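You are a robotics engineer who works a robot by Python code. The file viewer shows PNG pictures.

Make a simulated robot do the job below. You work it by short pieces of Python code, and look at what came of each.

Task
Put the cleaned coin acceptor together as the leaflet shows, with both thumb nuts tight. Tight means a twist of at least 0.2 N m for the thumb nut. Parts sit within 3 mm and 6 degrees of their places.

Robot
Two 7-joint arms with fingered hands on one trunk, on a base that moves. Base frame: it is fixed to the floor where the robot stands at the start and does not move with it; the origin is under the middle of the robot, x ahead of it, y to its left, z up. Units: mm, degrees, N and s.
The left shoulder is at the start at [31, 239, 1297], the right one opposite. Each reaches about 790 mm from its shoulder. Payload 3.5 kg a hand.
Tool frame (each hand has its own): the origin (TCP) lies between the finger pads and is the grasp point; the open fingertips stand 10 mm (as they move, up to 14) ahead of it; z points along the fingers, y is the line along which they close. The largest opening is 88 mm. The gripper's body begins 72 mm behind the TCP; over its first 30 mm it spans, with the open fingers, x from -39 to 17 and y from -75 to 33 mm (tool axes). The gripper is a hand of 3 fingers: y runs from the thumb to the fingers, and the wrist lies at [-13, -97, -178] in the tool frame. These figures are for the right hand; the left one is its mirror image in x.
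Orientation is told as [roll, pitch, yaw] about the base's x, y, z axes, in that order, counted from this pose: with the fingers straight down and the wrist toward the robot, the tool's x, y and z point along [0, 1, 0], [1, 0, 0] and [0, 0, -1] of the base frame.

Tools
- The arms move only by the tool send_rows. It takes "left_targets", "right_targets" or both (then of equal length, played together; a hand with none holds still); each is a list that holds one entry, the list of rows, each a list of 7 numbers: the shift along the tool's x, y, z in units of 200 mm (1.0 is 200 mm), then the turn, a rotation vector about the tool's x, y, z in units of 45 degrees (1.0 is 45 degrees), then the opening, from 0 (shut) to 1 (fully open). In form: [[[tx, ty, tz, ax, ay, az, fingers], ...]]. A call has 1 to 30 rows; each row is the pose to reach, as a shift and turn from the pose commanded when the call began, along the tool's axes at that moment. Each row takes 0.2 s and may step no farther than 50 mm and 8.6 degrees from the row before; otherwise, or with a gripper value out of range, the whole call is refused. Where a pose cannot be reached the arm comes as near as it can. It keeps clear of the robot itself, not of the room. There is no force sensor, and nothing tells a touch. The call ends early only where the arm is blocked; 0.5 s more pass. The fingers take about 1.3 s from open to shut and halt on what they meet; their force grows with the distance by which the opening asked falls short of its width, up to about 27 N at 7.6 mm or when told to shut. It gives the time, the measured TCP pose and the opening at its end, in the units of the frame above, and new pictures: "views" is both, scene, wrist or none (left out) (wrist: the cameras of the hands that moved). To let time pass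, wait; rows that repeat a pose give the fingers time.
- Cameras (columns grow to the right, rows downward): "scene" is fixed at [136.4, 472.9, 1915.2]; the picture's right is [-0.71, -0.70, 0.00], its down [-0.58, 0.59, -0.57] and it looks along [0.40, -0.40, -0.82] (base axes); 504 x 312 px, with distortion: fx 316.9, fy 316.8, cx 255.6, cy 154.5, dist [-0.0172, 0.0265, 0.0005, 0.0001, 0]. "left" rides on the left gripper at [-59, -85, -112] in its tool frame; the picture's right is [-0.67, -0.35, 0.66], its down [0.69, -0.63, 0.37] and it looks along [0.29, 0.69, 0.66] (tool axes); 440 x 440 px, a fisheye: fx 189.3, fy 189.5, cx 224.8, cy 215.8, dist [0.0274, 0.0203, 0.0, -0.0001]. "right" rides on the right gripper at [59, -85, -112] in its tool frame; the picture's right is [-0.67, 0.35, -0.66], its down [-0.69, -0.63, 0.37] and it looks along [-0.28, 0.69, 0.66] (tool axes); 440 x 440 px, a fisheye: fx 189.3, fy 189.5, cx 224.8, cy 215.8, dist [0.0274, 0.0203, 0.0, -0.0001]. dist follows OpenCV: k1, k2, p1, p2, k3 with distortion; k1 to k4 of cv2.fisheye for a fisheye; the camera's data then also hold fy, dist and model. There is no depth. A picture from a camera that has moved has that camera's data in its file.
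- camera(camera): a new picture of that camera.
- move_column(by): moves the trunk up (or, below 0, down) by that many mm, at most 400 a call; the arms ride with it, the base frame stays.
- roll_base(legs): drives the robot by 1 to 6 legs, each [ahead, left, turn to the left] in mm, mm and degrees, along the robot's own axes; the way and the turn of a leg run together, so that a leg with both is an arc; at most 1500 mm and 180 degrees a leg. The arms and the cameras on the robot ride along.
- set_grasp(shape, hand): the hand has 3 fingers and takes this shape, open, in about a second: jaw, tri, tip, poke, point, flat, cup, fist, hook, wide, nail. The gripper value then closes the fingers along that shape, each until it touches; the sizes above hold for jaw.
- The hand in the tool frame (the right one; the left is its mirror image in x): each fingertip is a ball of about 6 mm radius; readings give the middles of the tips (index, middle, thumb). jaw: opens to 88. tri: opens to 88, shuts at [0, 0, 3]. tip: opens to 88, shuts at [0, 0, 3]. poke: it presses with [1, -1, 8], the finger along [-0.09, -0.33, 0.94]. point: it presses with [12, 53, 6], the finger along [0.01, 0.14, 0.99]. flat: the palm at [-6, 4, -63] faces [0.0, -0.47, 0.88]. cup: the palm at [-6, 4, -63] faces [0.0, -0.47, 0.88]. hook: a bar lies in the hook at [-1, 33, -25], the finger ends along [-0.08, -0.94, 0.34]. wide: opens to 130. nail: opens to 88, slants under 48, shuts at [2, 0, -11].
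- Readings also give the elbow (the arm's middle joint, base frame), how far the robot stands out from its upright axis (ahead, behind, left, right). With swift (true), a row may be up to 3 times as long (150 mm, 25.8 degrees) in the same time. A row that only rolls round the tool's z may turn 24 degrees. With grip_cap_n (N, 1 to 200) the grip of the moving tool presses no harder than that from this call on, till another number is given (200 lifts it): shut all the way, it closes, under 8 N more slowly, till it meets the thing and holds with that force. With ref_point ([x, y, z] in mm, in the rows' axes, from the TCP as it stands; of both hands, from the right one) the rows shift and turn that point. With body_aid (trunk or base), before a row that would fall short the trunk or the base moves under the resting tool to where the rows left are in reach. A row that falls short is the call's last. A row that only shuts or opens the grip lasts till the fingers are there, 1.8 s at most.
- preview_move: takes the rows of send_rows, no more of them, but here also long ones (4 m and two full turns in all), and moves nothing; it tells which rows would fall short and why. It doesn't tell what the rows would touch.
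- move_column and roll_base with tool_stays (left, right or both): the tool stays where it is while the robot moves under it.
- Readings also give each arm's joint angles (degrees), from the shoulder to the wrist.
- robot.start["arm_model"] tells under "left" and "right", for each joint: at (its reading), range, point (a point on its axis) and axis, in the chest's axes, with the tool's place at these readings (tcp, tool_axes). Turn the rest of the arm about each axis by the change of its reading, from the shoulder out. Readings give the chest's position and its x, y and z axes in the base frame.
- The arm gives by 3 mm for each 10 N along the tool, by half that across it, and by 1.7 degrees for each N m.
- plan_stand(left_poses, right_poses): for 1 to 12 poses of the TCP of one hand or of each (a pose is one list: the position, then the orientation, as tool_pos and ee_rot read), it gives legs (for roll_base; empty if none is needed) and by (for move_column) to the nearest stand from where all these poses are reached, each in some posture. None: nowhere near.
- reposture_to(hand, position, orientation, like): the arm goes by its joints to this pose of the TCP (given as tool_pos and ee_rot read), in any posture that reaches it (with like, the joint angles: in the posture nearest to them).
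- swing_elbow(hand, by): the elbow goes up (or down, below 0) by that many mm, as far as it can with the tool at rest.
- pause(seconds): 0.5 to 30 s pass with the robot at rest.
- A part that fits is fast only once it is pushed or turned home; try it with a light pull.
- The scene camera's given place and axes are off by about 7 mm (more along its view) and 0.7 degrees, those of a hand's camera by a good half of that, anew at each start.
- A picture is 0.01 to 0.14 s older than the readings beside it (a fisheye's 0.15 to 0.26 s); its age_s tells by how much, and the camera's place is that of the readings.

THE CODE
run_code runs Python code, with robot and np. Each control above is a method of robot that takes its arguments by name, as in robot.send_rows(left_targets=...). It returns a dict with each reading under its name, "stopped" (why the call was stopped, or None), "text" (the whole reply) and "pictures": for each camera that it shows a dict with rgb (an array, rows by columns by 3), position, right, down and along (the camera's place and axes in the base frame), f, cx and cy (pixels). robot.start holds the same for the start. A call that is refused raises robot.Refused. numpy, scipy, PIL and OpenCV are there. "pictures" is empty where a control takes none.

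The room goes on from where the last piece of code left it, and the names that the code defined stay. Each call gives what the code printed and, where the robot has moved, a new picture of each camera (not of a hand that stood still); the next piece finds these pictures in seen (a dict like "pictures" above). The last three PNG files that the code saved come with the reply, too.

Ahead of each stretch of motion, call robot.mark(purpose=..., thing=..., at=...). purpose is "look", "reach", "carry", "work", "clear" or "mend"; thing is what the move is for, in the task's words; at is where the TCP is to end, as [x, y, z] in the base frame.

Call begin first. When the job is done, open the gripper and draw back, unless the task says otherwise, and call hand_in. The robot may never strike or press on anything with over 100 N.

Request:
begin()

```text
The code runs in /workdir/runs/start0.
t: 0.0
left_tool_pos: [392.7, 254.7, 1161.5]
left_ee_rot: [-0.2, 0.1, 0.1]
left_finger_gap: 87.7
left_shape: jaw
left_fingertips: [[-5.0, 48.6, 1.8], [9.1, 49.6, 3.2], [-0.7, -50.0, 0.9]]
left_joint angles: [46.2, 80.0, -30.8, 137.4, 94.6, -101.9, 97.3]
left_elbow: [156.8, 513.6, 1286.9]
right_tool_pos: [431.1, -178.4, 1107.2]
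right_ee_rot: [0.0, 0.1, 0.0]
right_finger_gap: 87.5
right_shape: jaw
right_fingertips: [[5.3, 49.4, 2.5], [-9.1, 49.6, 3.1], [0.0, -49.3, 1.2]]
right_joint angles: [29.9, -5.1, 2.5, 128.1, 64.5, -163.4, 74.1]
right_elbow: [185.1, -198.3, 1039.1]
trunk travel left (down, up): [-366.0, 89.0]
robot x, y, heading: [2.8, -0.2, 0.1]
stands out: [495.0, 230.0, 580.0, 305.0]
chest position: [-21.8, 1.0, 1291.6]
chest axes: [[0.9997, 0.0, -0.0241], [0.0, 1.0, -0.001], [0.0241, 0.001, 0.9997]]
at 0 s; pictures: scene, right, left
```

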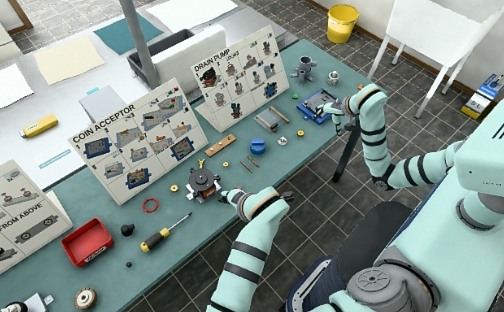

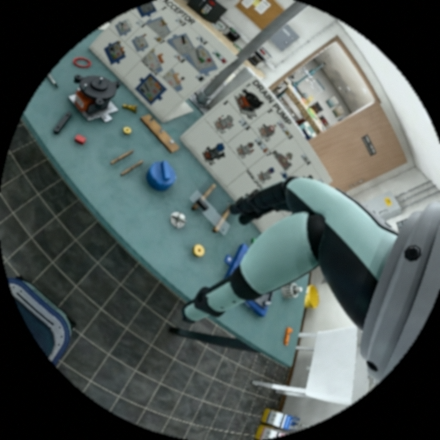

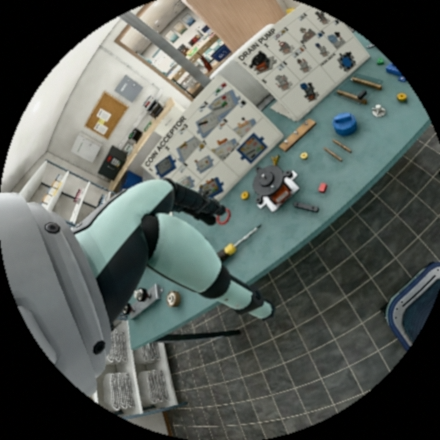

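```python
from PIL import Image
import numpy as np, cv2
print(robot.start.keys())
pics=robot.start['pictures']
for k,v in pics.items():
    print(k,{a:(b if a!='rgb' else b.shape) for a,b in v.items()})
def up(p,box,s,name):
    im=Image.fromarray(p['rgb'] if isinstance(p,dict) else p)
    if box: im=im.crop(box)
    im=im.resize((int(im.width*s),int(im.height*s)),Image.LANCZOS)
    im.save(name)
up(pics['scene'],None,3,'a.png')
up(pics['scene'],(60,70,220,210),7,'b.png')
up(pics['scene'],(200,40,380,190),7,'c.png')
print(robot.start['arm_model'])
```

```text
dict_keys(['stopped', 'text', 't', 'left_tool_pos', 'left_ee_rot', 'left_finger_gap', 'left_shape', 'left_fingertips', 'left_joint angles', 'left_elbow', 'right_tool_pos', 'right_ee_rot', 'right_finger_gap', 'right_shape', 'right_fingertips', 'right_joint angles', 'right_elbow', 'trunk travel left (down, up)', 'robot x, y, heading', 'stands out', 'chest position', 'chest axes', 'pictures', 'arm_model'])
scene {'position': array([ 136.4,  472.9, 1915.2]), 'right': array([-0.7099, -0.7043,  0.    ]), 'down': array([-0.5808,  0.5854, -0.5657]), 'along': array([ 0.3984, -0.4016, -0.8246]), 'f': 316.9, 'cx': 255.6, 'cy': 154.5, 'fy': 316.8, 'dist': array([-0.0172,  0.0265,  0.0005,  0.0001,  0.    ]), 'model': 'radial', 'age_s': 0.033, 'rgb': (312, 504, 3)}
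right {'position': array([ 347.1, -118.2, 1219.4]), 'right': array([ 0.3497, -0.6694,  0.6554]), 'down': array([-0.6294, -0.6861, -0.3649]), 'along': array([ 0.694 , -0.2849, -0.6613]), 'f': 189.3, 'cx': 224.8, 'cy': 215.8, 'fy': 189.5, 'dist': array([ 0.0274,  0.0203,  0.    , -0.0001]), 'model': 'fisheye', 'age_s': 0.194, 'rgb': (440, 440, 3)}
left {'position': array([ 309.4,  196.1, 1274.1]), 'right': array([-0.3499, -0.6707, -0.654 ]), 'down': array([-0.6303,  0.6851, -0.3653]), 'along': array([ 0.693 ,  0.2844, -0.6625]), 'f': 189.3, 'cx': 224.8, 'cy': 215.8, 'fy': 189.5, 'dist': array([ 0.0274,  0.0203,  0.    , -0.0001]), 'model': 'fisheye', 'age_s': 0.201, 'rgb': (440, 440, 3)}
{'left': {'at': [46.22, 80.03, -30.8, 137.38, 94.64, -101.85, 97.29], 'range': [[-66.0, 170.0], [-23.0, 147.0], [-147.0, 147.0], [2.0, 144.0], [-164.0, 164.0], [-164.0, 164.0], [-172.0, 172.0]], 'point': [[37.8, 171.7, 1.3], [52.1, 237.3, 7.3], [81.9, 322.5, 3.9], [178.1, 512.3, 2.5], [239.1, 441.2, 22.9], [313.4, 264.9, 57.6], [347.5, 265.0, 14.5]], 'axis': [[0.0005, -0.955, -0.2965], [0.6907, -0.214, 0.6907], [-0.3297, -0.9434, 0.0373], [0.1992, -0.1082, -0.974], [-0.3823, 0.9066, -0.1789], [-0.9839, 0.1089, -0.1414], [-0.6211, -0.0012, 0.7837]], 'slides': [False, False, False, False, False, False, False], 'tcp': [414.6, 252.5, -117.8], 'tool_axes': [[-0.0011, 1.0, 0.0007], [0.9997, 0.0011, 0.0244], [0.0244, 0.0007, -0.9997]]}, 'right': {'at': [29.93, -5.13, 2.48, 128.06, 64.53, -163.39, 74.06], 'range': [[-66.0, 170.0], [-23.0, 147.0], [-147.0, 147.0], [2.0, 144.0], [-164.0, 164.0], [-164.0, 164.0], [-172.0, 172.0]], 'point': [[37.8, -174.3, 1.0], [47.7, -240.9, 3.5], [89.5, -229.5, -75.8], [212.4, -199.7, -246.9], [275.2, -194.6, -174.7], [353.4, -193.8, 3.3], [387.5, -193.8, -39.8]],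 'axis': [[-0.0005, -0.9556, 0.2946], [-0.8658, -0.147, -0.4782], [0.463, 0.1267, -0.8772], [0.1518, -0.9864, -0.0623], [0.4022, 0.0041, 0.9156], [0.9635, -0.2371, 0.1241], [0.6205, 0.0017, -0.7842]], 'slides': [False, False, False, False, False, False, False], 'tcp': [454.5, -180.8, -172.2], 'tool_axes': [[-0.0009, 1.0, 0.0015], [0.9997, 0.0008, 0.0237], [0.0237, 0.0015, -0.9997]]}}
at 0 s; pictures: a.png, b.png, c.png
```

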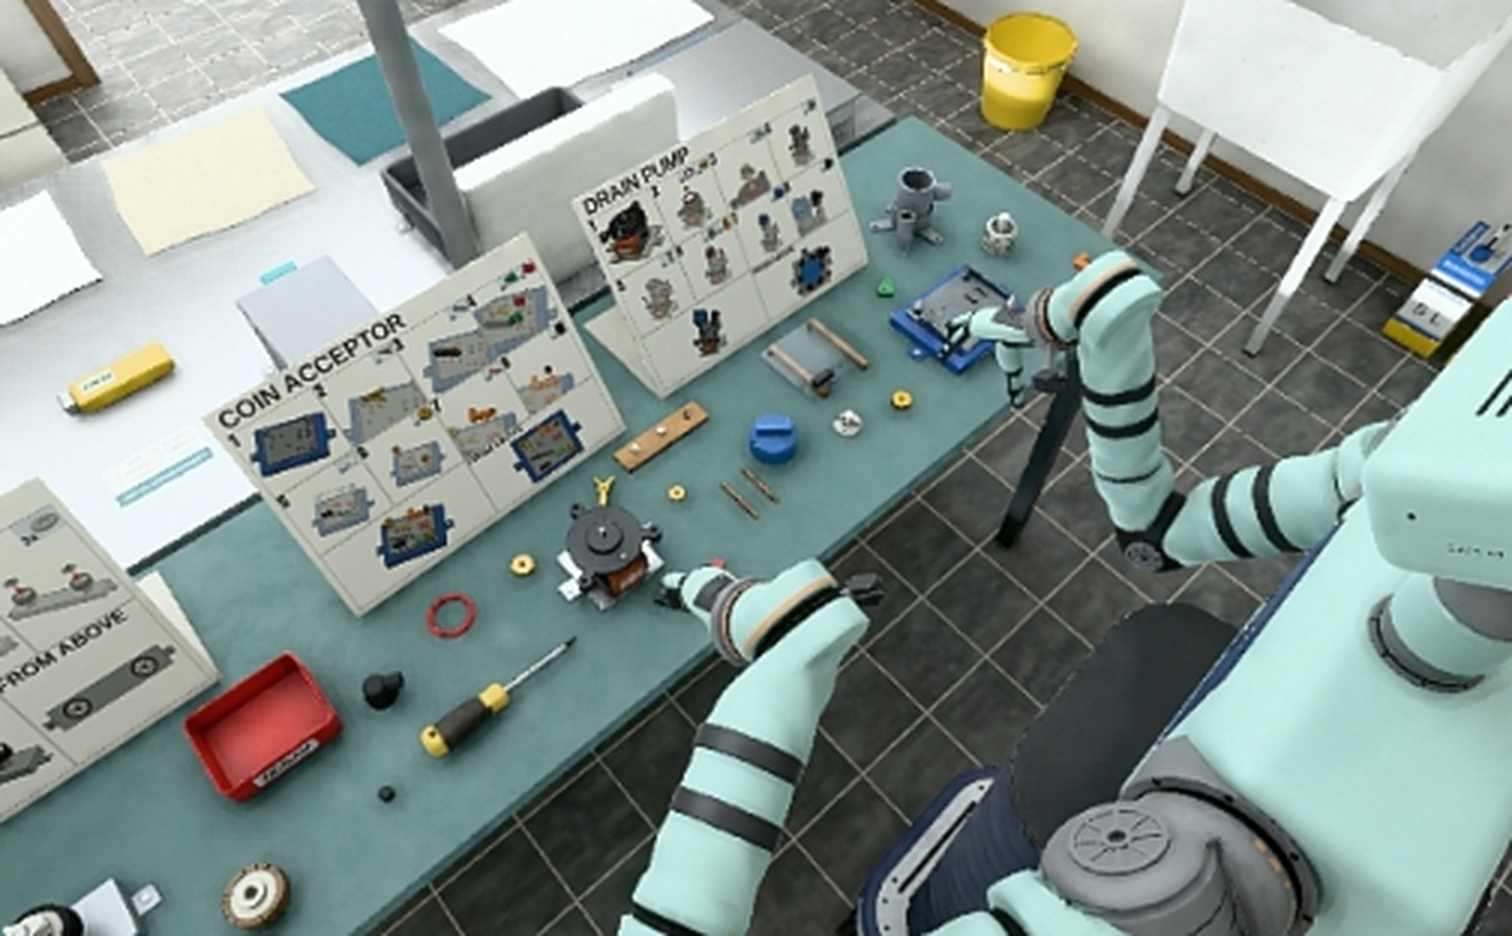

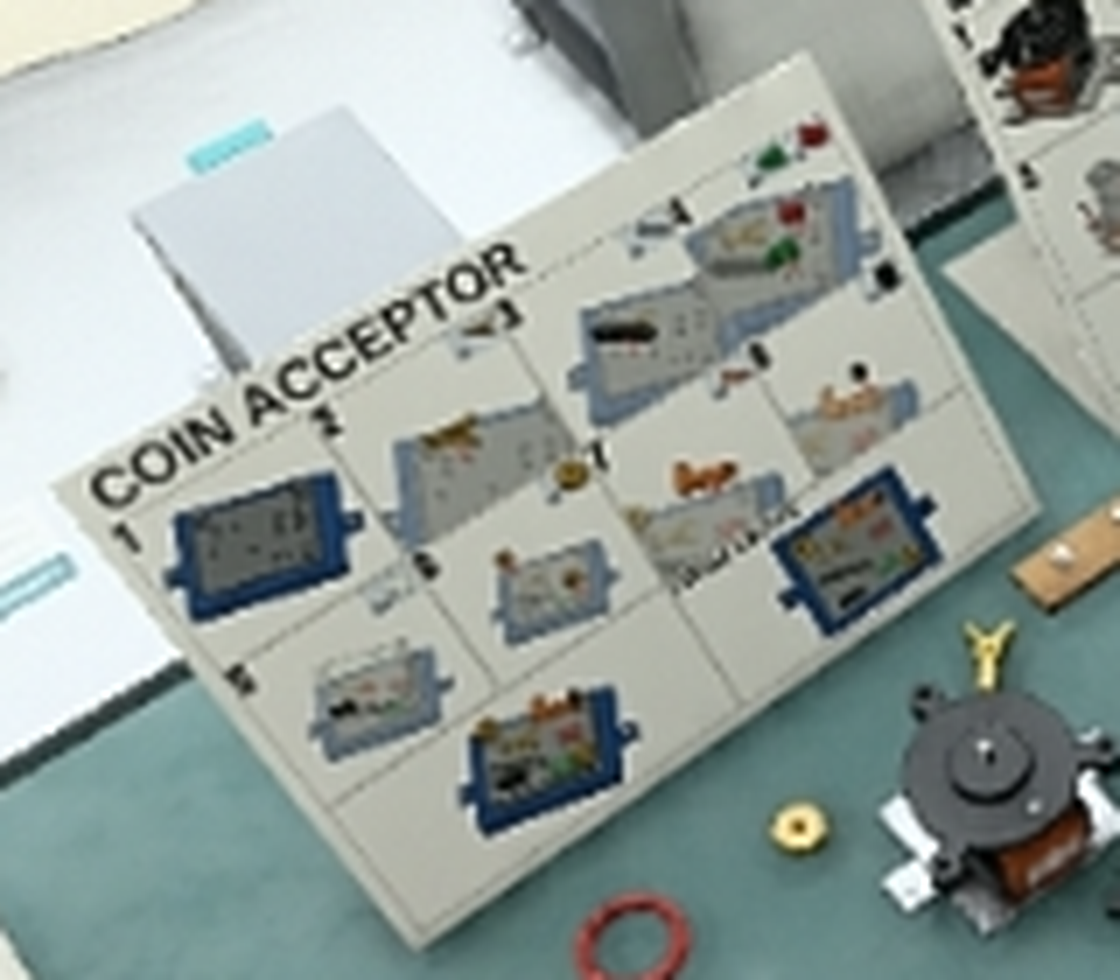

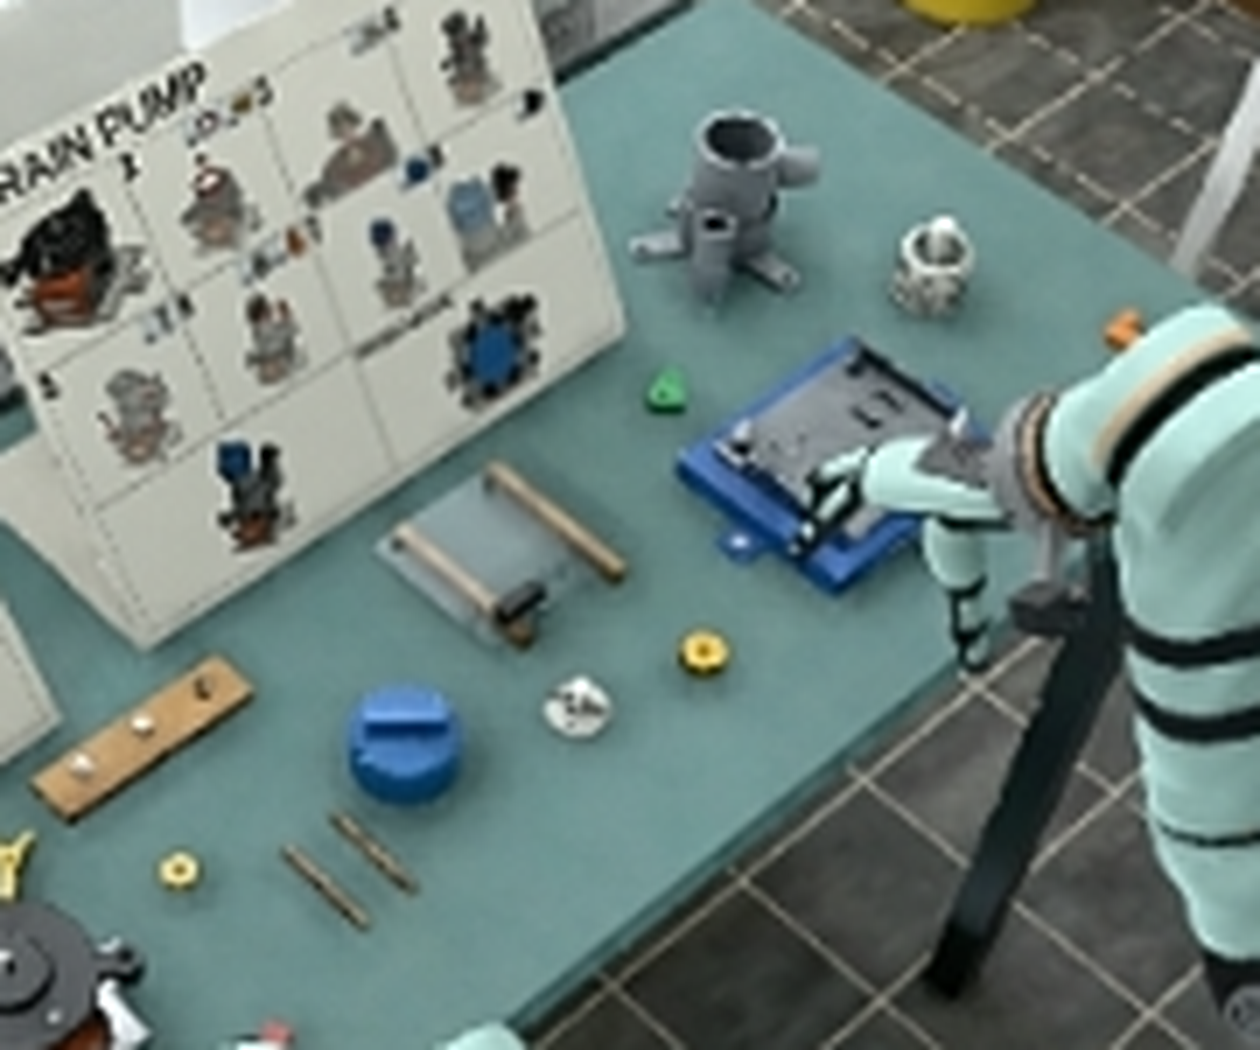

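```python
def ray(p,u,v):
    K=np.array([[p['f'],0,p['cx']],[0,p['fy'],p['cy']],[0,0,1]])
    if p['model']=='fisheye':
        x=(u-p['cx'])/p['f']; y=(v-p['cy'])/p['fy']
        td=np.hypot(x,y); k=p['dist']; t=td
        for _ in range(20):
            f=t*(1+k[0]*t**2+k[1]*t**4+k[2]*t**6+k[3]*t**8)-td
            t-=f/(1+3*k[0]*t**2+5*k[1]*t**4+7*k[2]*t**6+9*k[3]*t**8)
        s=np.sin(t)/max(td,1e-9)
        d=np.array([x*s,y*s,np.cos(t)])
    else:
        q=cv2.undistortPoints(np.array([[[u,v]]],float),K,np.array(p['dist'],float))[0,0]
        d=np.array([q[0],q[1],1.]); d/=np.linalg.norm(d)
    return d[0]*p['right']+d[1]*p['down']+d[2]*p['along']
def proj(p,P):
    P=np.asarray(P,float); D=P-p['position']
    x=D@p['right']; y=D@p['down']; z=D@p['along']; k=p['dist']
    if p['model']=='fisheye':
        r=np.hypot(x,y); t=np.arctan2(r,z)
        td=t*(1+k[0]*t**2+k[1]*t**4+k[2]*t**6+k[3]*t**8)
        s=td/np.maximum(r,1e-9)
        return np.stack([p['cx']+p['f']*x*s,p['cy']+p['fy']*y*s],-1)
    x=x/z;y=y/z;r2=x*x+y*y
    c=1+k[0]*r2+k[1]*r2**2+k[4]*r2**3
    xd=x*c+2*k[2]*x*y+k[3]*(r2+2*x*x); yd=y*c+k[2]*(r2+2*y*y)+2*k[3]*x*y
    return np.stack([p['cx']+p['f']*xd,p['cy']+p['fy']*yd],-1)
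def onz(p,u,v,z):
    d=ray(p,u,v); return p['position']+d*(z-p['position'][2])/d[2]
def tri(obs):
    A=np.zeros((3,3));b=np.zeros(3)
    for p,u,v in obs:
        d=ray(p,u,v);M=np.eye(3)-np.outer(d,d);A+=M;b+=M@p['position']
    X=np.linalg.solve(A,b)
    return X,[np.round(proj(p,X)-[u,v],1) for p,u,v in obs]
up(pics['right'],(20,0,320,330),4,'a.png')
up(pics['left'],(130,0,440,300),4,'b.png')
S0,R0,L0=pics['scene'],pics['right'],pics['left']
print(tri([(S0,300.3,132.8),(R0,198.5,250.5),(L0,401.5,97)]))
print(tri([(S0,225.3,164),(R0,127,130),(L0,303.5,155.5)]))
print(tri([(S0,150.3,205),(R0,81,62.5)]))
```

```text
(array([ 580.58656456, -258.61942625,  858.25203766]), [array([2.5, 0.9]), array([ 0.5, -0.4]), array([-3.5, -0.1])])
(array([686.4949027 ,  75.85160672, 864.90118507]), [array([2.1, 1.2]), array([2.1, 0.3]), array([-3. ,  0.5])])
(array([749.88205936, 390.88283502, 863.58032553]), [array([0.9, 2.2]), array([ 2.6, -1.1])])
at 0 s; pictures: a.png, b.png
```

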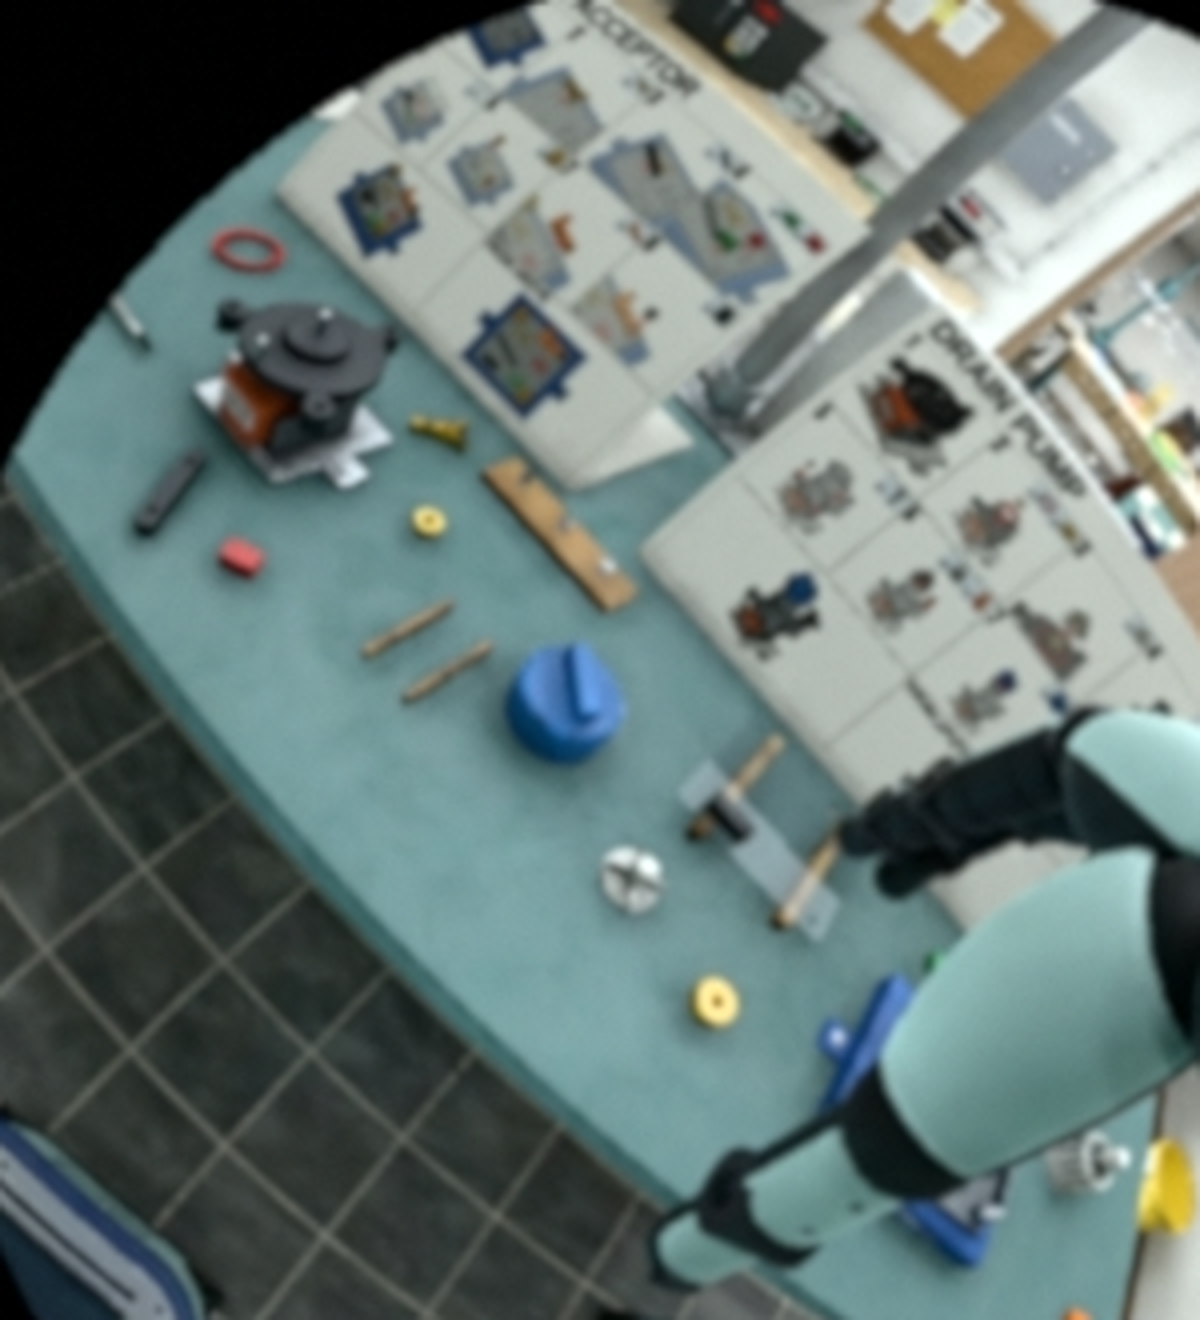

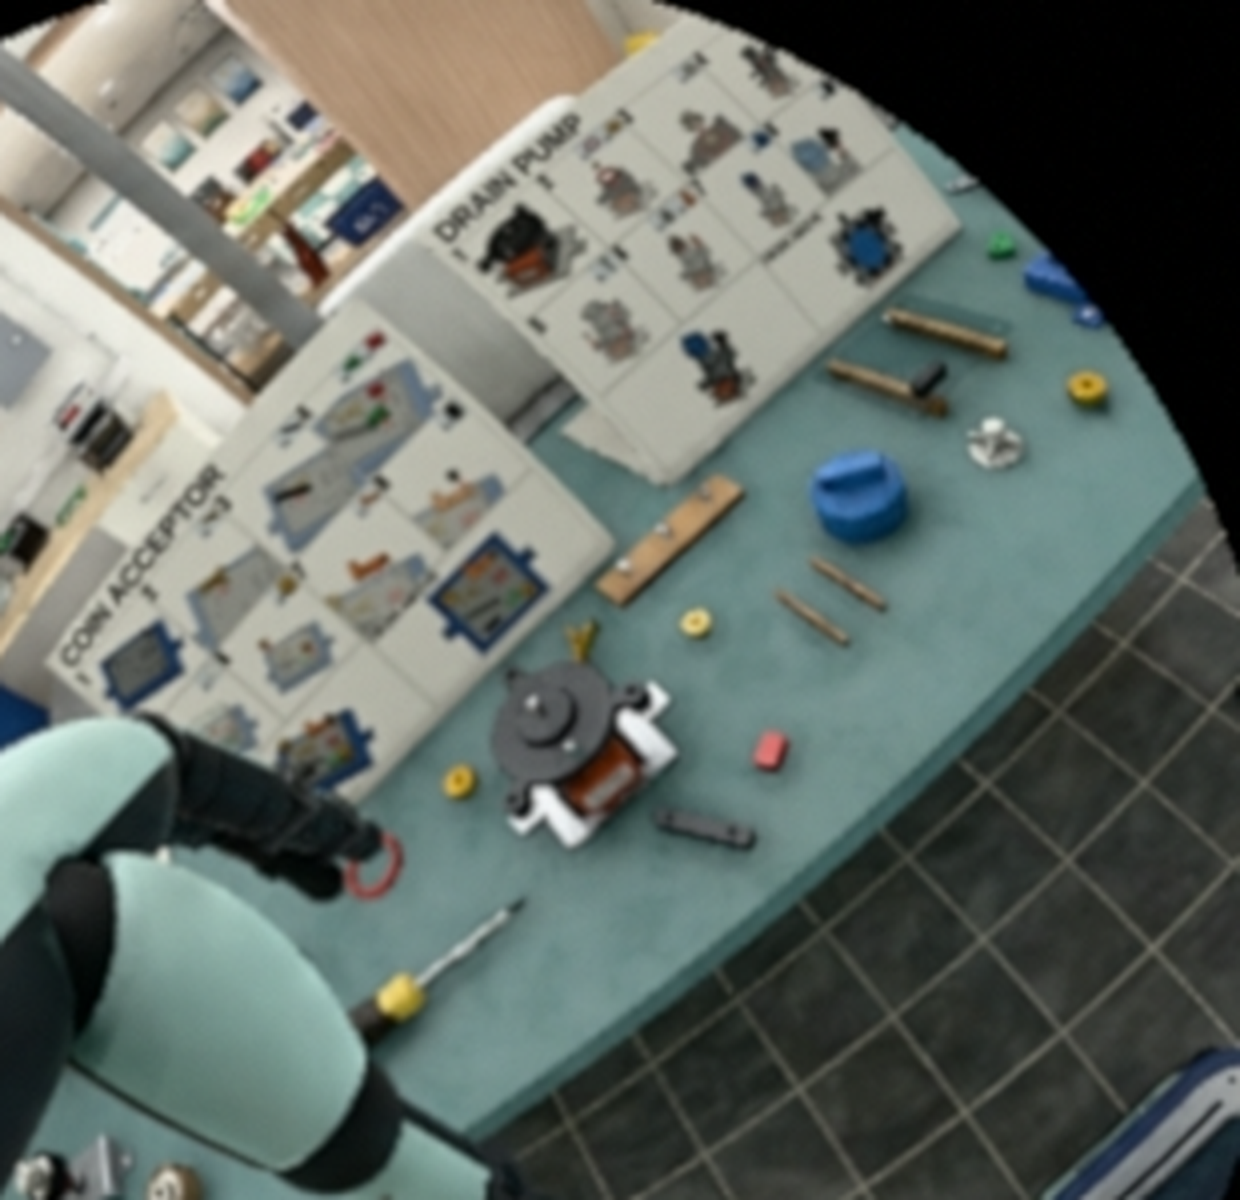

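```python
def L4(x,y): return (L0,130+x/4-0.5,y/4-0.5)
def R4(x,y): return (R0,20+x/4-0.5,y/4-0.5)
def S3(x,y): return (S0,x/3-0.5,y/3-0.5)
np.set_printoptions(precision=1,suppress=True,linewidth=160)
print('leaf BR',tri([L4(615,543),R4(575,487),S3(626,430)]))
print('leaf BL',tri([R4(278,190),S3(360,616)]))
print('leaf TR',tri([L4(360,300),R4(870,228),S3(526,232)]))
print('leaf TL',tri([L4(47,660),S3(203,416)]))
print('nut A',tri([L4(1087,385),R4(716,1000),S3(901,398)]))
print('nut small',tri([L4(696,622),R4(429,520),S3(677,492)]))
print('nut B',tri([L4(459,780),S3(522,564)]))
print('cradle',tri([L4(582,638),R4(442,430),S3(604,490)]))
print('red',tri([L4(771,749),R4(242,556),S3(718,565)]))
print('rail',tri([L4(705,828),R4(171,492)]))
print('green',tri([L4(1001,244),S3(885,288)]))
print('handle',tri([L4(929,378),R4(731,818),S3(823,379)]))
for n,(x,y) in dict(orange=(1082,262),blackknob=(386,794),blackelbow=(380,690),base1=(891,318),base2=(965,265),base3=(958,372),tabcorner=(910,117),edge1=(360,930),edge2=(980,420),pumph=(912,230),filt=(1000,240)).items():
    print(n,onz(*S3(x,y),858))
```

```text
leaf BR (array([818.8,  53.3, 862. ]), [array([-2.8,  0.7]), array([1., 1.]), array([1.7, 0.5])])
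leaf BL (array([826.1, 469.5, 869.9]), [array([ 2.2, -0.8]), array([0.8, 2.1])])
leaf TR (array([ 963.4,   48.6, 1120.9]), [array([-3.8,  0.6]), array([1. , 2.2]), array([1.8, 1.2])])
leaf TL (array([ 991.6,  460.4, 1117.2]), [array([-0. ,  0.1]), array([ 0.1, -0.2])])
nut A (array([ 579.9, -255.3,  864.7]), [array([-3.7,  0.1]), array([ 0.9, -0.7]), array([2.7, 1.1])])
nut small (array([685.8,  75.9, 867.6]), [array([-3.2,  0.6]), array([2.5, 0.2]), array([2.3, 1.5])])
nut B (array([770.4, 281.9, 839.6]), [array([-0. , -0.5]), array([-0. ,  0.4])])
cradle (array([757.1, 139.7, 867.2]), [array([-3. ,  1.5]), array([2.8, 0.3]), array([2.4, 1.1])])
red (array([568.2, 113. , 867.2]), [array([-3. , -0.1]), array([ 2.8, -0.7]), array([2.5, 1.9])])
rail (array([551.9, 172.5, 871.7]), [array([0.1, 0.1]), array([ 0.1, -0.1])])
green (array([ 742. , -410.3,  859.8]), [array([-3.3,  0.5]), array([2.6, 0.4])])
handle (array([ 678.4, -197. ,  877. ]), [array([-3.4,  0.8]), array([0.6, 0.2]), array([2.3, 0.4])])
orange [ 569.3 -669.   858. ]
blackknob [636.7 561.4 858. ]
blackelbow [744.3 501.1 858. ]
base1 [ 705.3 -363.6  858. ]
base2 [ 696.6 -532.7  858. ]
base3 [ 567.3 -351.2  858. ]
tabcorner [1002.8 -763.9  858. ]
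edge1 [538.7 653.7 858. ]
edge2 [ 491.2 -304.1  858. ]
pumph [ 807.9 -536.   858. ]
filt [ 692.1 -618.   858. ]
at 0 s; pictures: none, as the robot has not moved
```

```python
from scipy.spatial.transform import Rotation as Rot, Slerp
RB=np.array([[0,1,0],[1,0,0],[0,0,-1.]])
def RM(rpy): return Rot.from_euler('xyz',rpy,degrees=True).as_matrix()@RB
def RPY(R): return Rot.from_matrix(R@RB.T).as_euler('xyz',degrees=True)
st=robot.start
CAM={}
for h in('left','right'):
    R=RM(st[h+'_ee_rot']);P=np.array(st[h+'_tool_pos']);p=pics[h]
    CAM[h]=dict(t=R.T@(p['position']-P),R=R.T@np.stack([p['right'],p['down'],p['along']],1))
    print(h,CAM[h]['t'],np.round(CAM[h]['R'].T,4).tolist())
def virt(h,P,rpy):
    R=RM(rpy);p=dict(pics[h]);p['position']=np.array(P)+R@CAM[h]['t'];C=R@CAM[h]['R']
    p['right'],p['down'],p['along']=C.T
    return p
rp=[[757,140,865,0,0,20],[552,172,865,0,0,45],[568,113,865,0,0,30],[635,-440,890,0,0,0],[742,-410,865,0,0,0],[680,-197,880,0,0,0],[569,-669,865,0,0,-30]]
r=robot.plan_stand(right_poses=rp);print(r['text'])
r=robot.plan_stand(right_poses=rp,left_poses=[[770,282,865,0,0,0],[637,561,865,0,0,0]]);print(r['text'])
for n,(x,y,z) in dict(basefl=(862,900,250),basefr=(990,770,250),knee=(1015,760,600),knee2=(1120,615,600),leg=(1008,545,0)).items(): print(n,onz(*S3(x,y),z))
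LF=np.array([[826,469,865],[819,53,862],[968,48,1120],[985,460,1118]],float)
ims=[]
for P,rpy in [([730,400,1040],[0,0,0]),([720,340,1020],[0,10,15]),([700,350,1010],[0,15,25])]:
    v=virt('left',P,rpy);print(v['position'])
    im=L0['rgb'].copy()
    for i in range(4):
        pts=proj(v,np.linspace(LF[i],LF[(i+1)%4],20));cv2.polylines(im,[pts.astype(np.int32)],False,(255,0,0),1)
    ims.append(im)
Image.fromarray(np.hstack(ims)).save('a.png')
```

```text
left [ -58.8  -83.6 -112.2] [[-0.6678, -0.3499, 0.6569], [0.6875, -0.6285, 0.364], [0.2855, 0.6947, 0.6603]]
right [  60.2  -84.2 -112.1] [[-0.6694, 0.3486, -0.656], [-0.6861, -0.6288, 0.366], [-0.2849, 0.6952, 0.6601]]
legs: [[150.0, 0.0, 0.0], [0.0, 0.0, 15.0]]
by: -300.0
legs: [[150.0, 0.0, 0.0], [0.0, 0.0, 15.0]]
by: -300.0
basefl [231.6 161.5 250. ]
basefr [ 212.4 -152.5  250. ]
knee [180.2 -56.5 600. ]
knee2 [ 199.  -347.4  600. ]
leg [ 510.4 -690.9    0. ]
[ 646.4  341.2 1152.2]
[ 674.5  266.9 1145.1]
[ 678.   274.8 1140.1]
at 0 s; pictures: scene, a.png
```

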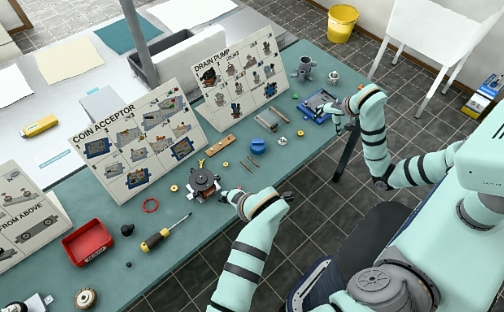

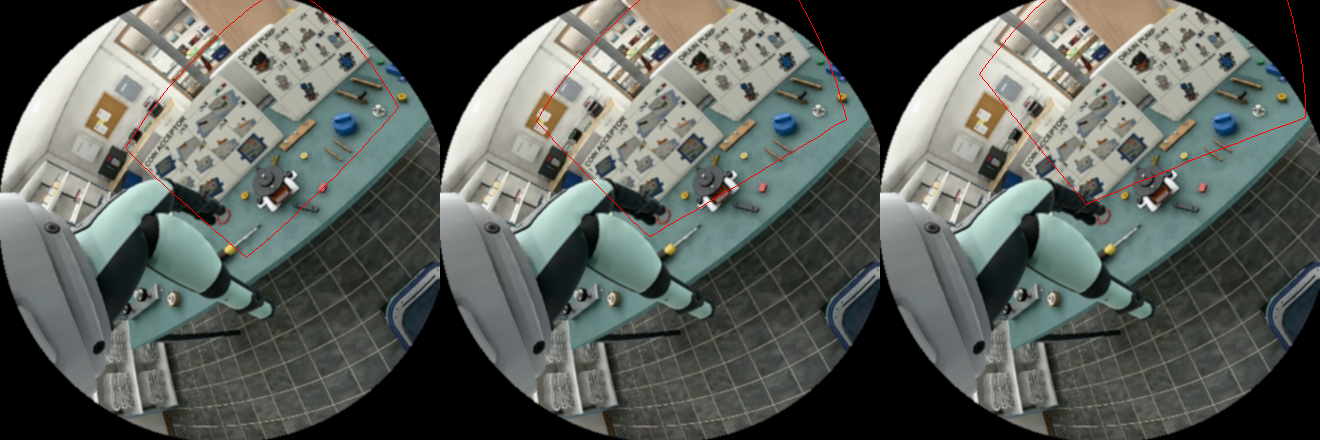

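```python
from scipy.optimize import least_squares
AM=st['arm_model']
def fk(h,q,pts=False):
    m=AM[h];R=np.eye(3);t=np.zeros(3);out=[]
    for i in range(7):
        a=np.array(m['axis'][i]);a/=np.linalg.norm(a);p=np.array(m['point'][i])
        out.append(R@p+t)
        Ri=Rot.from_rotvec(a*np.radians(q[i]-m['at'][i])).as_matrix()
        t=R@(p-Ri@p)+t;R=R@Ri
    P=R@np.array(m['tcp'])+t;Rt=R@np.array(m['tool_axes']).T
    return (P,Rt,out) if pts else (P,Rt)
def ik(h,P,R,cp,cR,q0=None):
    m=AM[h];rg=np.array(m['range']);q0=np.array(m['at'] if q0 is None else q0,float)
    q0=np.clip(q0,rg[:,0]+1.01,rg[:,1]-1.01)
    Pc=cR.T@(np.array(P)-cp);Rc=cR.T@R
    def f(q):
        p,r=fk(h,q)
        return np.r_[p-Pc,Rot.from_matrix(r@Rc.T).as_rotvec()*300,(q-q0)*0.01]
    s=least_squares(f,q0,bounds=(rg[:,0]+1,rg[:,1]-1),max_nfev=60)
    return s.x,np.linalg.norm(s.fun[:6])
cp0=np.array(st['chest position']);cR0=np.array(st['chest axes']).T
for sh in ([170,0,-150],[170,60,-250],[200,60,-200]):
    print('stand',sh)
    for n,P in dict(base=[635,-440,890],cradle=[757,140,865],rail=[552,172,865],orange=[569,-669,865],green=[742,-410,865]).items():
        s=''
        for sg in(-1,1):
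            q=None;o=[]
            for yaw in range(0,sg*151,sg*15):
                q,e=ik('right',P,RM([0,0,yaw]),cp0+sh,cR0,q)
                if e<3:o.append(yaw)
            s+=str(o)
        print(n,s)
```

```text
stand [170, 0, -150]
base [0, -15, -30, -45, -60, -75, -90, -105, -120, -135, -150][0, 15, 30, 45, 60, 75, 90, 105, 120, 135]
cradle [0][0, 45]
rail [0, -15, -30, -45][0, 15, 30, 45, 60, 75, 90, 105, 120, 135, 150]
orange [0, -15, -30, -45, -60, -75, -90, -105, -120, -135, -150][0, 15, 30]
green [0, -15, -30, -45, -60, -75, -90, -105, -120][0, 15, 30, 45, 60]
stand [170, 60, -250]
base [0, -15, -30, -45, -60, -75, -90, -105, -120, -135, -150][0, 15, 30, 45, 60, 75, 90]
cradle [0, -15, -30][0, 15, 30, 45, 60, 75]
rail [0, -60][0, 15, 30, 45, 60, 75, 90, 105, 120, 135, 150]
orange [0, -15, -30, -45, -60, -75, -90, -105, -120, -135][0]
green [0, -15, -30, -45, -60, -75, -90, -105, -120][0, 15, 30, 45]
stand [200, 60, -200]
base [0, -15, -30, -45, -60, -75, -90, -105, -120, -135, -150][0, 15, 30, 45, 60, 75, 90, 105]
cradle [0, -15, -30, -45][0, 15, 30, 45, 60, 75, 90]
rail [0][0, 15, 30, 45, 60, 75, 90, 105, 120, 135, 150]
orange [0, -15, -30, -45, -60, -75, -90, -105, -120, -135][0, 15]
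green [0, -15, -30, -45, -60, -75, -90, -105, -120, -135][0, 15, 30, 45, 60]
at 0 s; pictures: none, as the robot has not moved
```

```python
CMD={};GR={'left':1.0,'right':1.0};LOG=[];last=st
def sync(r,hs=('left','right')):
    for h in hs: CMD[h]=(np.array(r[h+'_tool_pos'],float),RM(r[h+'_ee_rot']))
def toR(o): 
    o=np.asarray(o,float); return o if o.shape==(3,3) else RM(o)
def path(h,wps,step=35,astep=7.5,ease=True,nmin=1):
    """wps: list of (P,ori,grip); returns list of (P,R,g), evenly paced"""
    P0,R0_=CMD[h];g0=GR[h];K=[(P0,R0_,g0)]
    for w in wps:
        P=np.array(w[0],float);R=K[-1][1] if len(w)<2 or w[1] is None else toR(w[1]);g=K[-1][2] if len(w)<3 or w[2] is None else w[2]
        K.append((P,R,g))
    c=[0]
    for a,b in zip(K[:-1],K[1:]):
        c.append(c[-1]+max(np.linalg.norm(b[0]-a[0])/step,np.degrees(Rot.from_matrix(a[1].T@b[1]).magnitude())/astep,1e-3))
    c=np.array(c);T=c[-1]
    n=max(nmin,int(np.ceil(T)))
    if ease and n>=3:
        w=np.ones(n+1);w[0]=w[-1]=0.5
    else: w=np.ones(n)
    s=np.cumsum(w)/w.sum()*T
    out=[]
    for x in s:
        i=min(np.searchsorted(c,x-1e-9,side='right')-1,len(K)-2);f=np.clip((x-c[i])/(c[i+1]-c[i]),0,1)
        a,b=K[i],K[i+1]
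        out.append((a[0]+(b[0]-a[0])*f,a[1]@Rot.from_rotvec(Rot.from_matrix(a[1].T@b[1]).as_rotvec()*f).as_matrix(),a[2]+(b[2]-a[2])*f))
    return out
def rows(h,poses):
    P0,R0_=CMD[h]
    return [[*(R0_.T@(P-P0)/200).tolist(),*(np.degrees(Rot.from_matrix(R0_.T@R).as_rotvec())/45).tolist(),float(np.clip(g,0,1))] for P,R,g in poses]
def show(r,h):
    P=np.array(r[h+'_tool_pos'])
    print(h,'t',r['t'],'pos',P,'err',P-CMD[h][0],'rot',r[h+'_ee_rot'],'gap',r[h+'_finger_gap'],'q',r[h+'_joint angles'],'STOP' if r['stopped'] else '',r['stopped'] or '')
def play(h,poses,views='wrist',**kw):
    global last
    for i in range(0,len(poses),30):
        ch=poses[i:i+30];lastch=i+30>=len(poses)
        k=dict(kw)
        if lastch and views: k['views']=views
        r=robot.send_rows(**{h+'_targets':[rows(h,ch)]},**k)
        CMD[h]=(ch[-1][0],ch[-1][1]);GR[h]=ch[-1][2];last=r
        LOG.append((h,CMD[h],r))
        if r['stopped']:
            show(r,h);print(r['text']);sync(r,[h]);return r
    show(r,h);return r
def go(h,wps,step=35,astep=7.5,views='wrist',nmin=1,**kw):
    return play(h,path(h,wps,step,astep,nmin=nmin),views,**kw)
def prev(h,wps,step=35,astep=7.5):
    r=robot.preview_move(**{h+'_targets':[rows(h,path(h,wps,step,astep)[:30])]});print(r['text']);return r
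robot.mark(purpose='look',thing='coin acceptor leaflet',at=[735,375,1030])
r=robot.roll_base(legs=[[190,40,0]]);print(r['text']);sync(r);last=r
prev('left',[([735,375,1030],[0,0,0])])
```

```text
t: 2.2
left_tool_pos: [583.2, 295.3, 1160.6]
left_ee_rot: [-0.3, 0.2, 0.2]
left_finger_gap: 87.7
left_shape: jaw
left_fingertips: [[-5.0, 48.6, 1.8], [9.1, 49.6, 3.2], [-0.7, -50.0, 0.9]]
left_joint angles: [46.3, 80.1, -30.8, 137.5, 94.8, -101.9, 97.4]
left_elbow: [346.1, 553.4, 1288.5]
right_tool_pos: [621.6, -138.0, 1107.8]
right_ee_rot: [-0.1, 0.2, 0.1]
right_finger_gap: 87.6
right_shape: jaw
right_fingertips: [[5.3, 49.4, 2.5], [-9.1, 49.6, 3.1], [0.0, -49.3, 1.2]]
right_joint angles: [30.0, -5.3, 2.5, 128.1, 64.5, -163.7, 74.1]
right_elbow: [373.2, -159.2, 1037.9]
trunk travel left (down, up): [-366.0, 89.0]
robot x, y, heading: [188.9, 39.4, 0.2]
stands out: [496.0, 244.0, 581.0, 305.0]
chest position: [170.5, 40.3, 1291.4]
chest axes: [[0.9997, 0.0015, -0.0255], [-0.0015, 1.0, -0.0012], [0.0255, 0.0013, 0.9997]]
every row is in reach
left fingertips at the last pose, as now bent (base frame): [[782.0, 368.0, 1031.0], [783.0, 382.0, 1030.0], [683.0, 373.0, 1032.0]]
at 2 s; pictures: scene, right, left
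```

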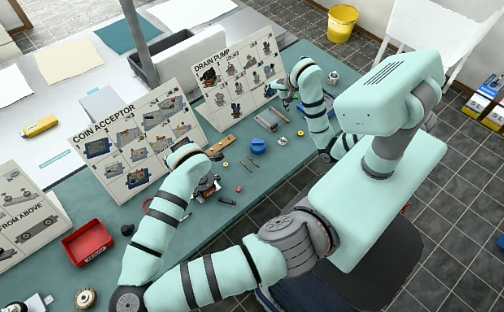

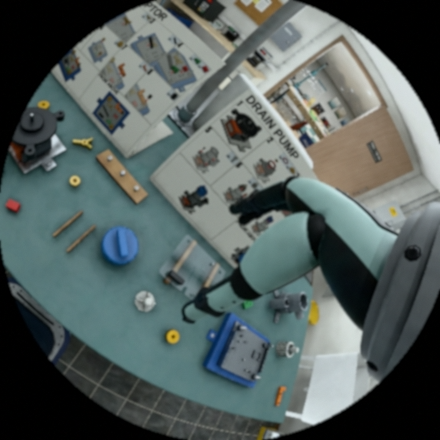

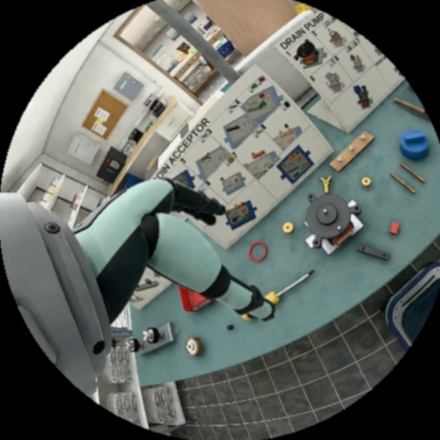

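```python
P1=dict(seen)
r=go('left',[([785,375,1000],[0,0,0])])
P2=r['pictures']['left']
def warp(p,O,U,V,w,h,s,interp=cv2.INTER_CUBIC):
    """plane picture: origin O, unit axes U (cols), V (rows), w x h mm, s px per mm"""
    xs=(np.arange(int(w*s))+.5)/s;ys=(np.arange(int(h*s))+.5)/s
    X=np.array(O,float)+xs[None,:,None]*np.array(U,float)+ys[:,None,None]*np.array(V,float)
    uv=proj(p,X).astype(np.float32)
    return cv2.remap(np.ascontiguousarray(p['rgb']),uv[...,0],uv[...,1],interp)
V=np.array([-150,0,-257.]);V/=np.linalg.norm(V);U=np.array([-0.015,-1,0])
Image.fromarray(warp(P2,[985,480,1125],U,V,450,320,3.4)).save('a.png')
up(P2,None,3,'b.png')
```

```text
left t 5.0 pos [ 783.3  374.2 1002.4] err [-1.7 -0.8  2.4] rot [0.3, 0.1, -0.2] gap 87.7 q [44.3, 52.4, -37.0, 79.1, 67.6, -70.2, 47.8]
at 5 s; pictures: scene, left, a.png, b.png
```

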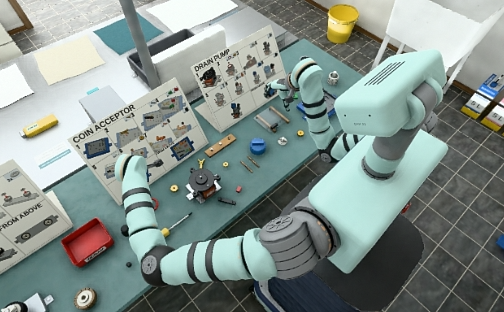

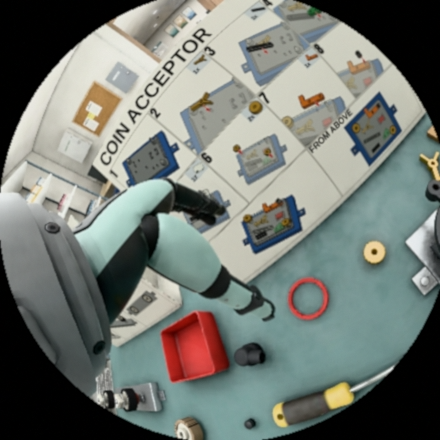

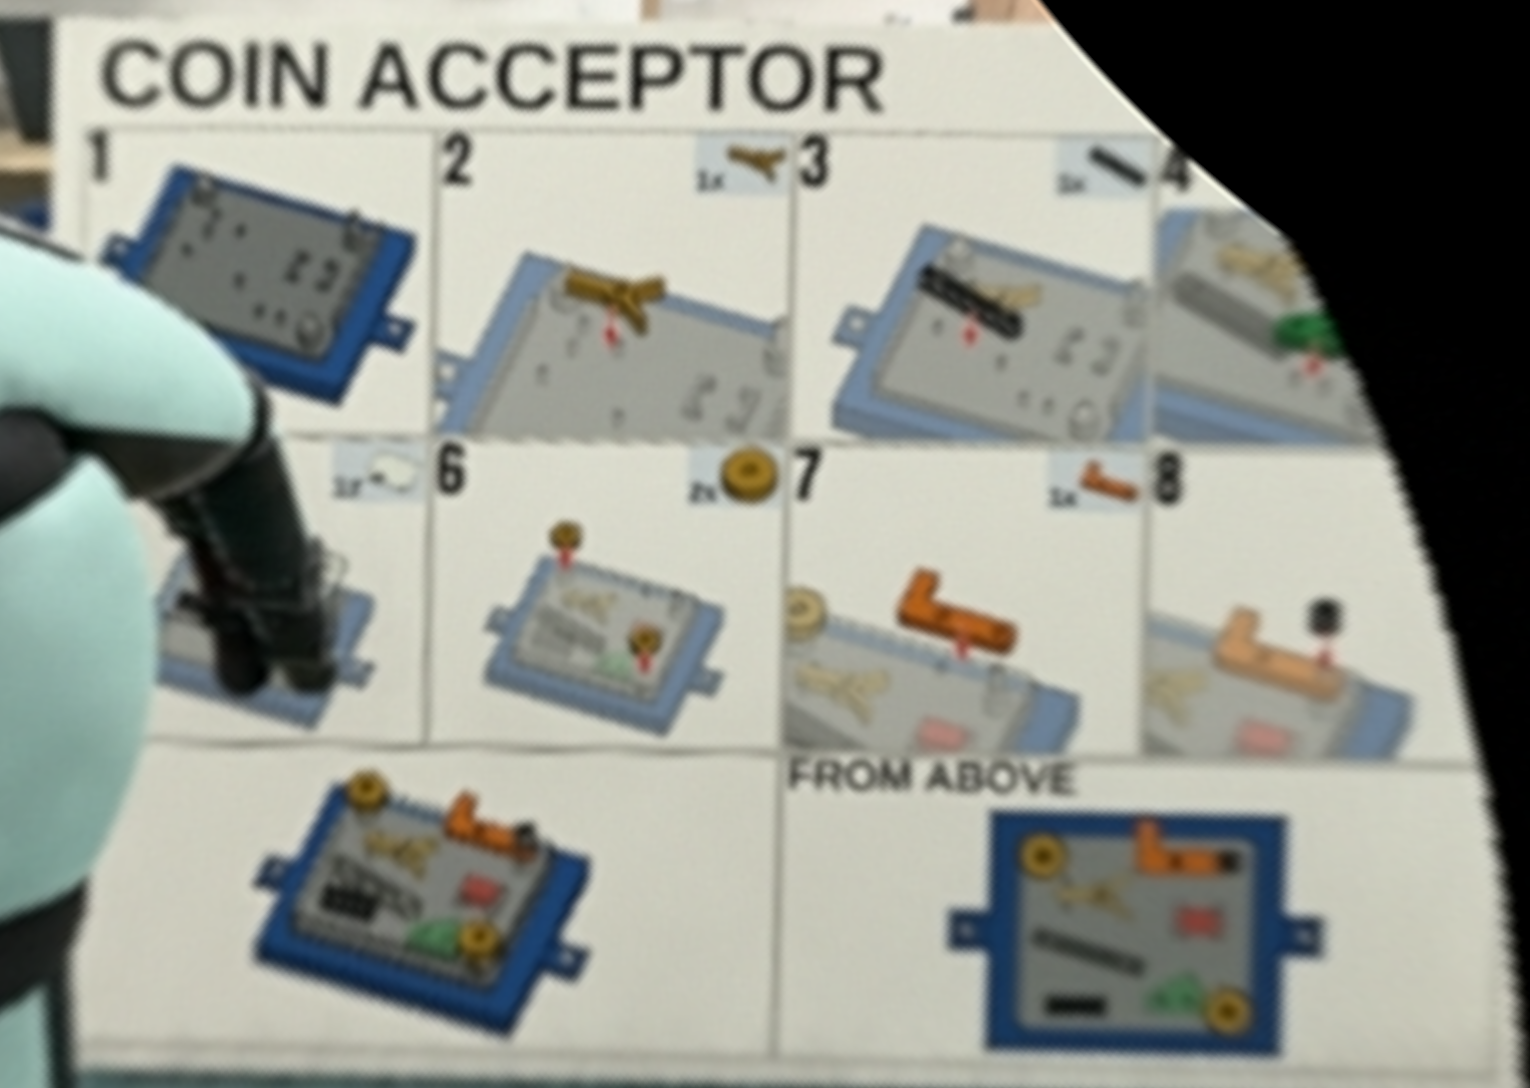

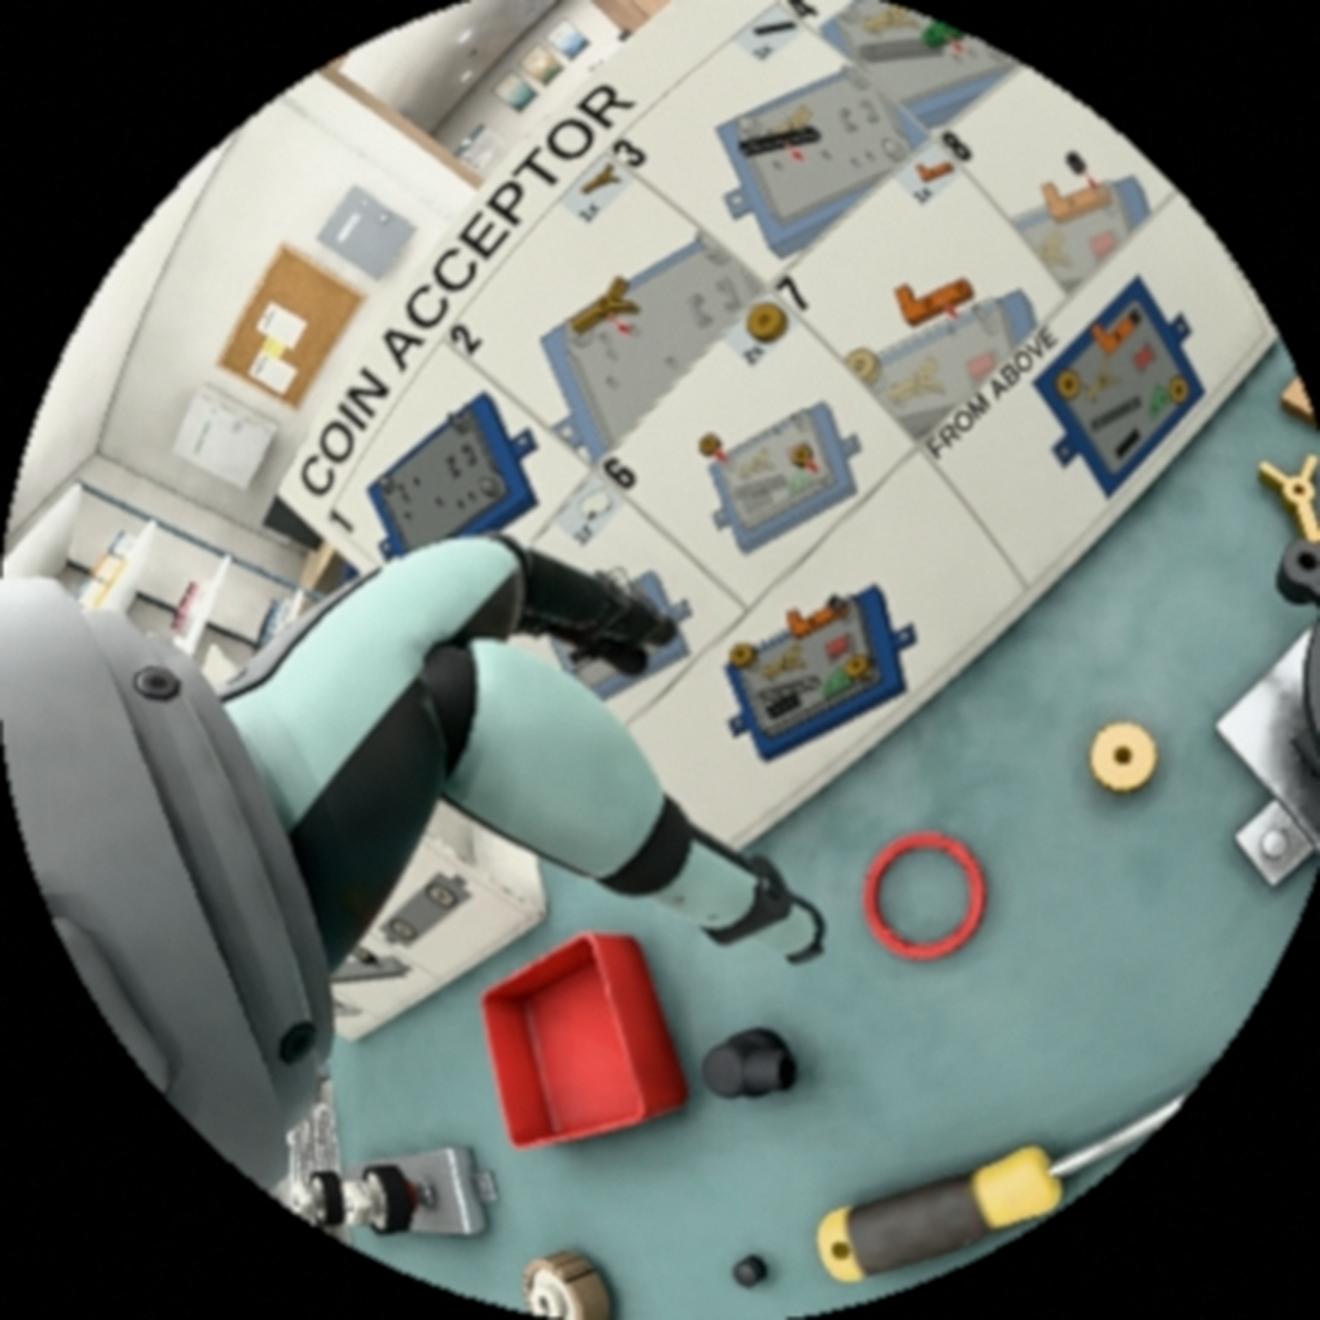

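```python
def shot(cam,n=6):
    ps=[robot.camera(camera=cam)['pictures'][cam] for _ in range(n)]
    p=dict(ps[-1]);p['rgb']=np.mean([q['rgb'].astype(np.float32) for q in ps],0)
    p['noise']=float(np.std(ps[0]['rgb'].astype(float)-ps[-1]['rgb']))
    p['rgb']=np.clip(p['rgb']+.5,0,255).astype(np.uint8)
    return p
def sharp(p,s=1.0,a=1.2):
    q=dict(p);f=p['rgb'].astype(np.float32);q['rgb']=np.clip(f+a*(f-cv2.GaussianBlur(f,(0,0),s)),0,255).astype(np.uint8);return q
P2=shot('left');print(P2['noise'],P2['position'],robot.camera(camera='left')['t'])
O=np.array([985,480,1125.])
def leaf(p,x,y,w,h,s): return warp(p,O+U*x+V*y,U,V,w,h,s,cv2.INTER_LANCZOS4)
Q=sharp(P2)
Image.fromarray(leaf(Q,20,35,210,100,7.5)).save('a.png')
Image.fromarray(leaf(Q,225,35,210,195,7)).save('b.png')
Image.fromarray(np.hstack([leaf(Q,65,220,120,95,7),leaf(Q,272,220,120,95,7)])).save('c.png')
```

```text
Traceback (most recent call last):
  File "code8", line 10, in <module>
    P2=shot('left');print(P2['noise'],P2['position'],robot.camera(camera='left')['t'])
                                                     ~~~~~~~~~~~~~~~~~~~~~~~~~~~^^^^^
KeyError: 't'
at 5 s; pictures: none, as the robot has not moved
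```

```python
print(P2['noise'],P2['position'])
O=np.array([985,480,1125.])
def leaf(p,x,y,w,h,s): return warp(p,O+U*x+V*y,U,V,w,h,s,cv2.INTER_LANCZOS4)
Q=sharp(P2)
Image.fromarray(leaf(Q,20,35,210,100,7.5)).save('a.png')
Image.fromarray(leaf(Q,225,35,210,195,7)).save('b.png')
Image.fromarray(np.hstack([leaf(Q,65,220,120,95,7),leaf(Q,272,220,120,95,7)])).save('c.png')
```

```text
1.3045983972724564 [ 698.6  316.1 1115.6]
at 5 s; pictures: a.png, b.png, c.png
```

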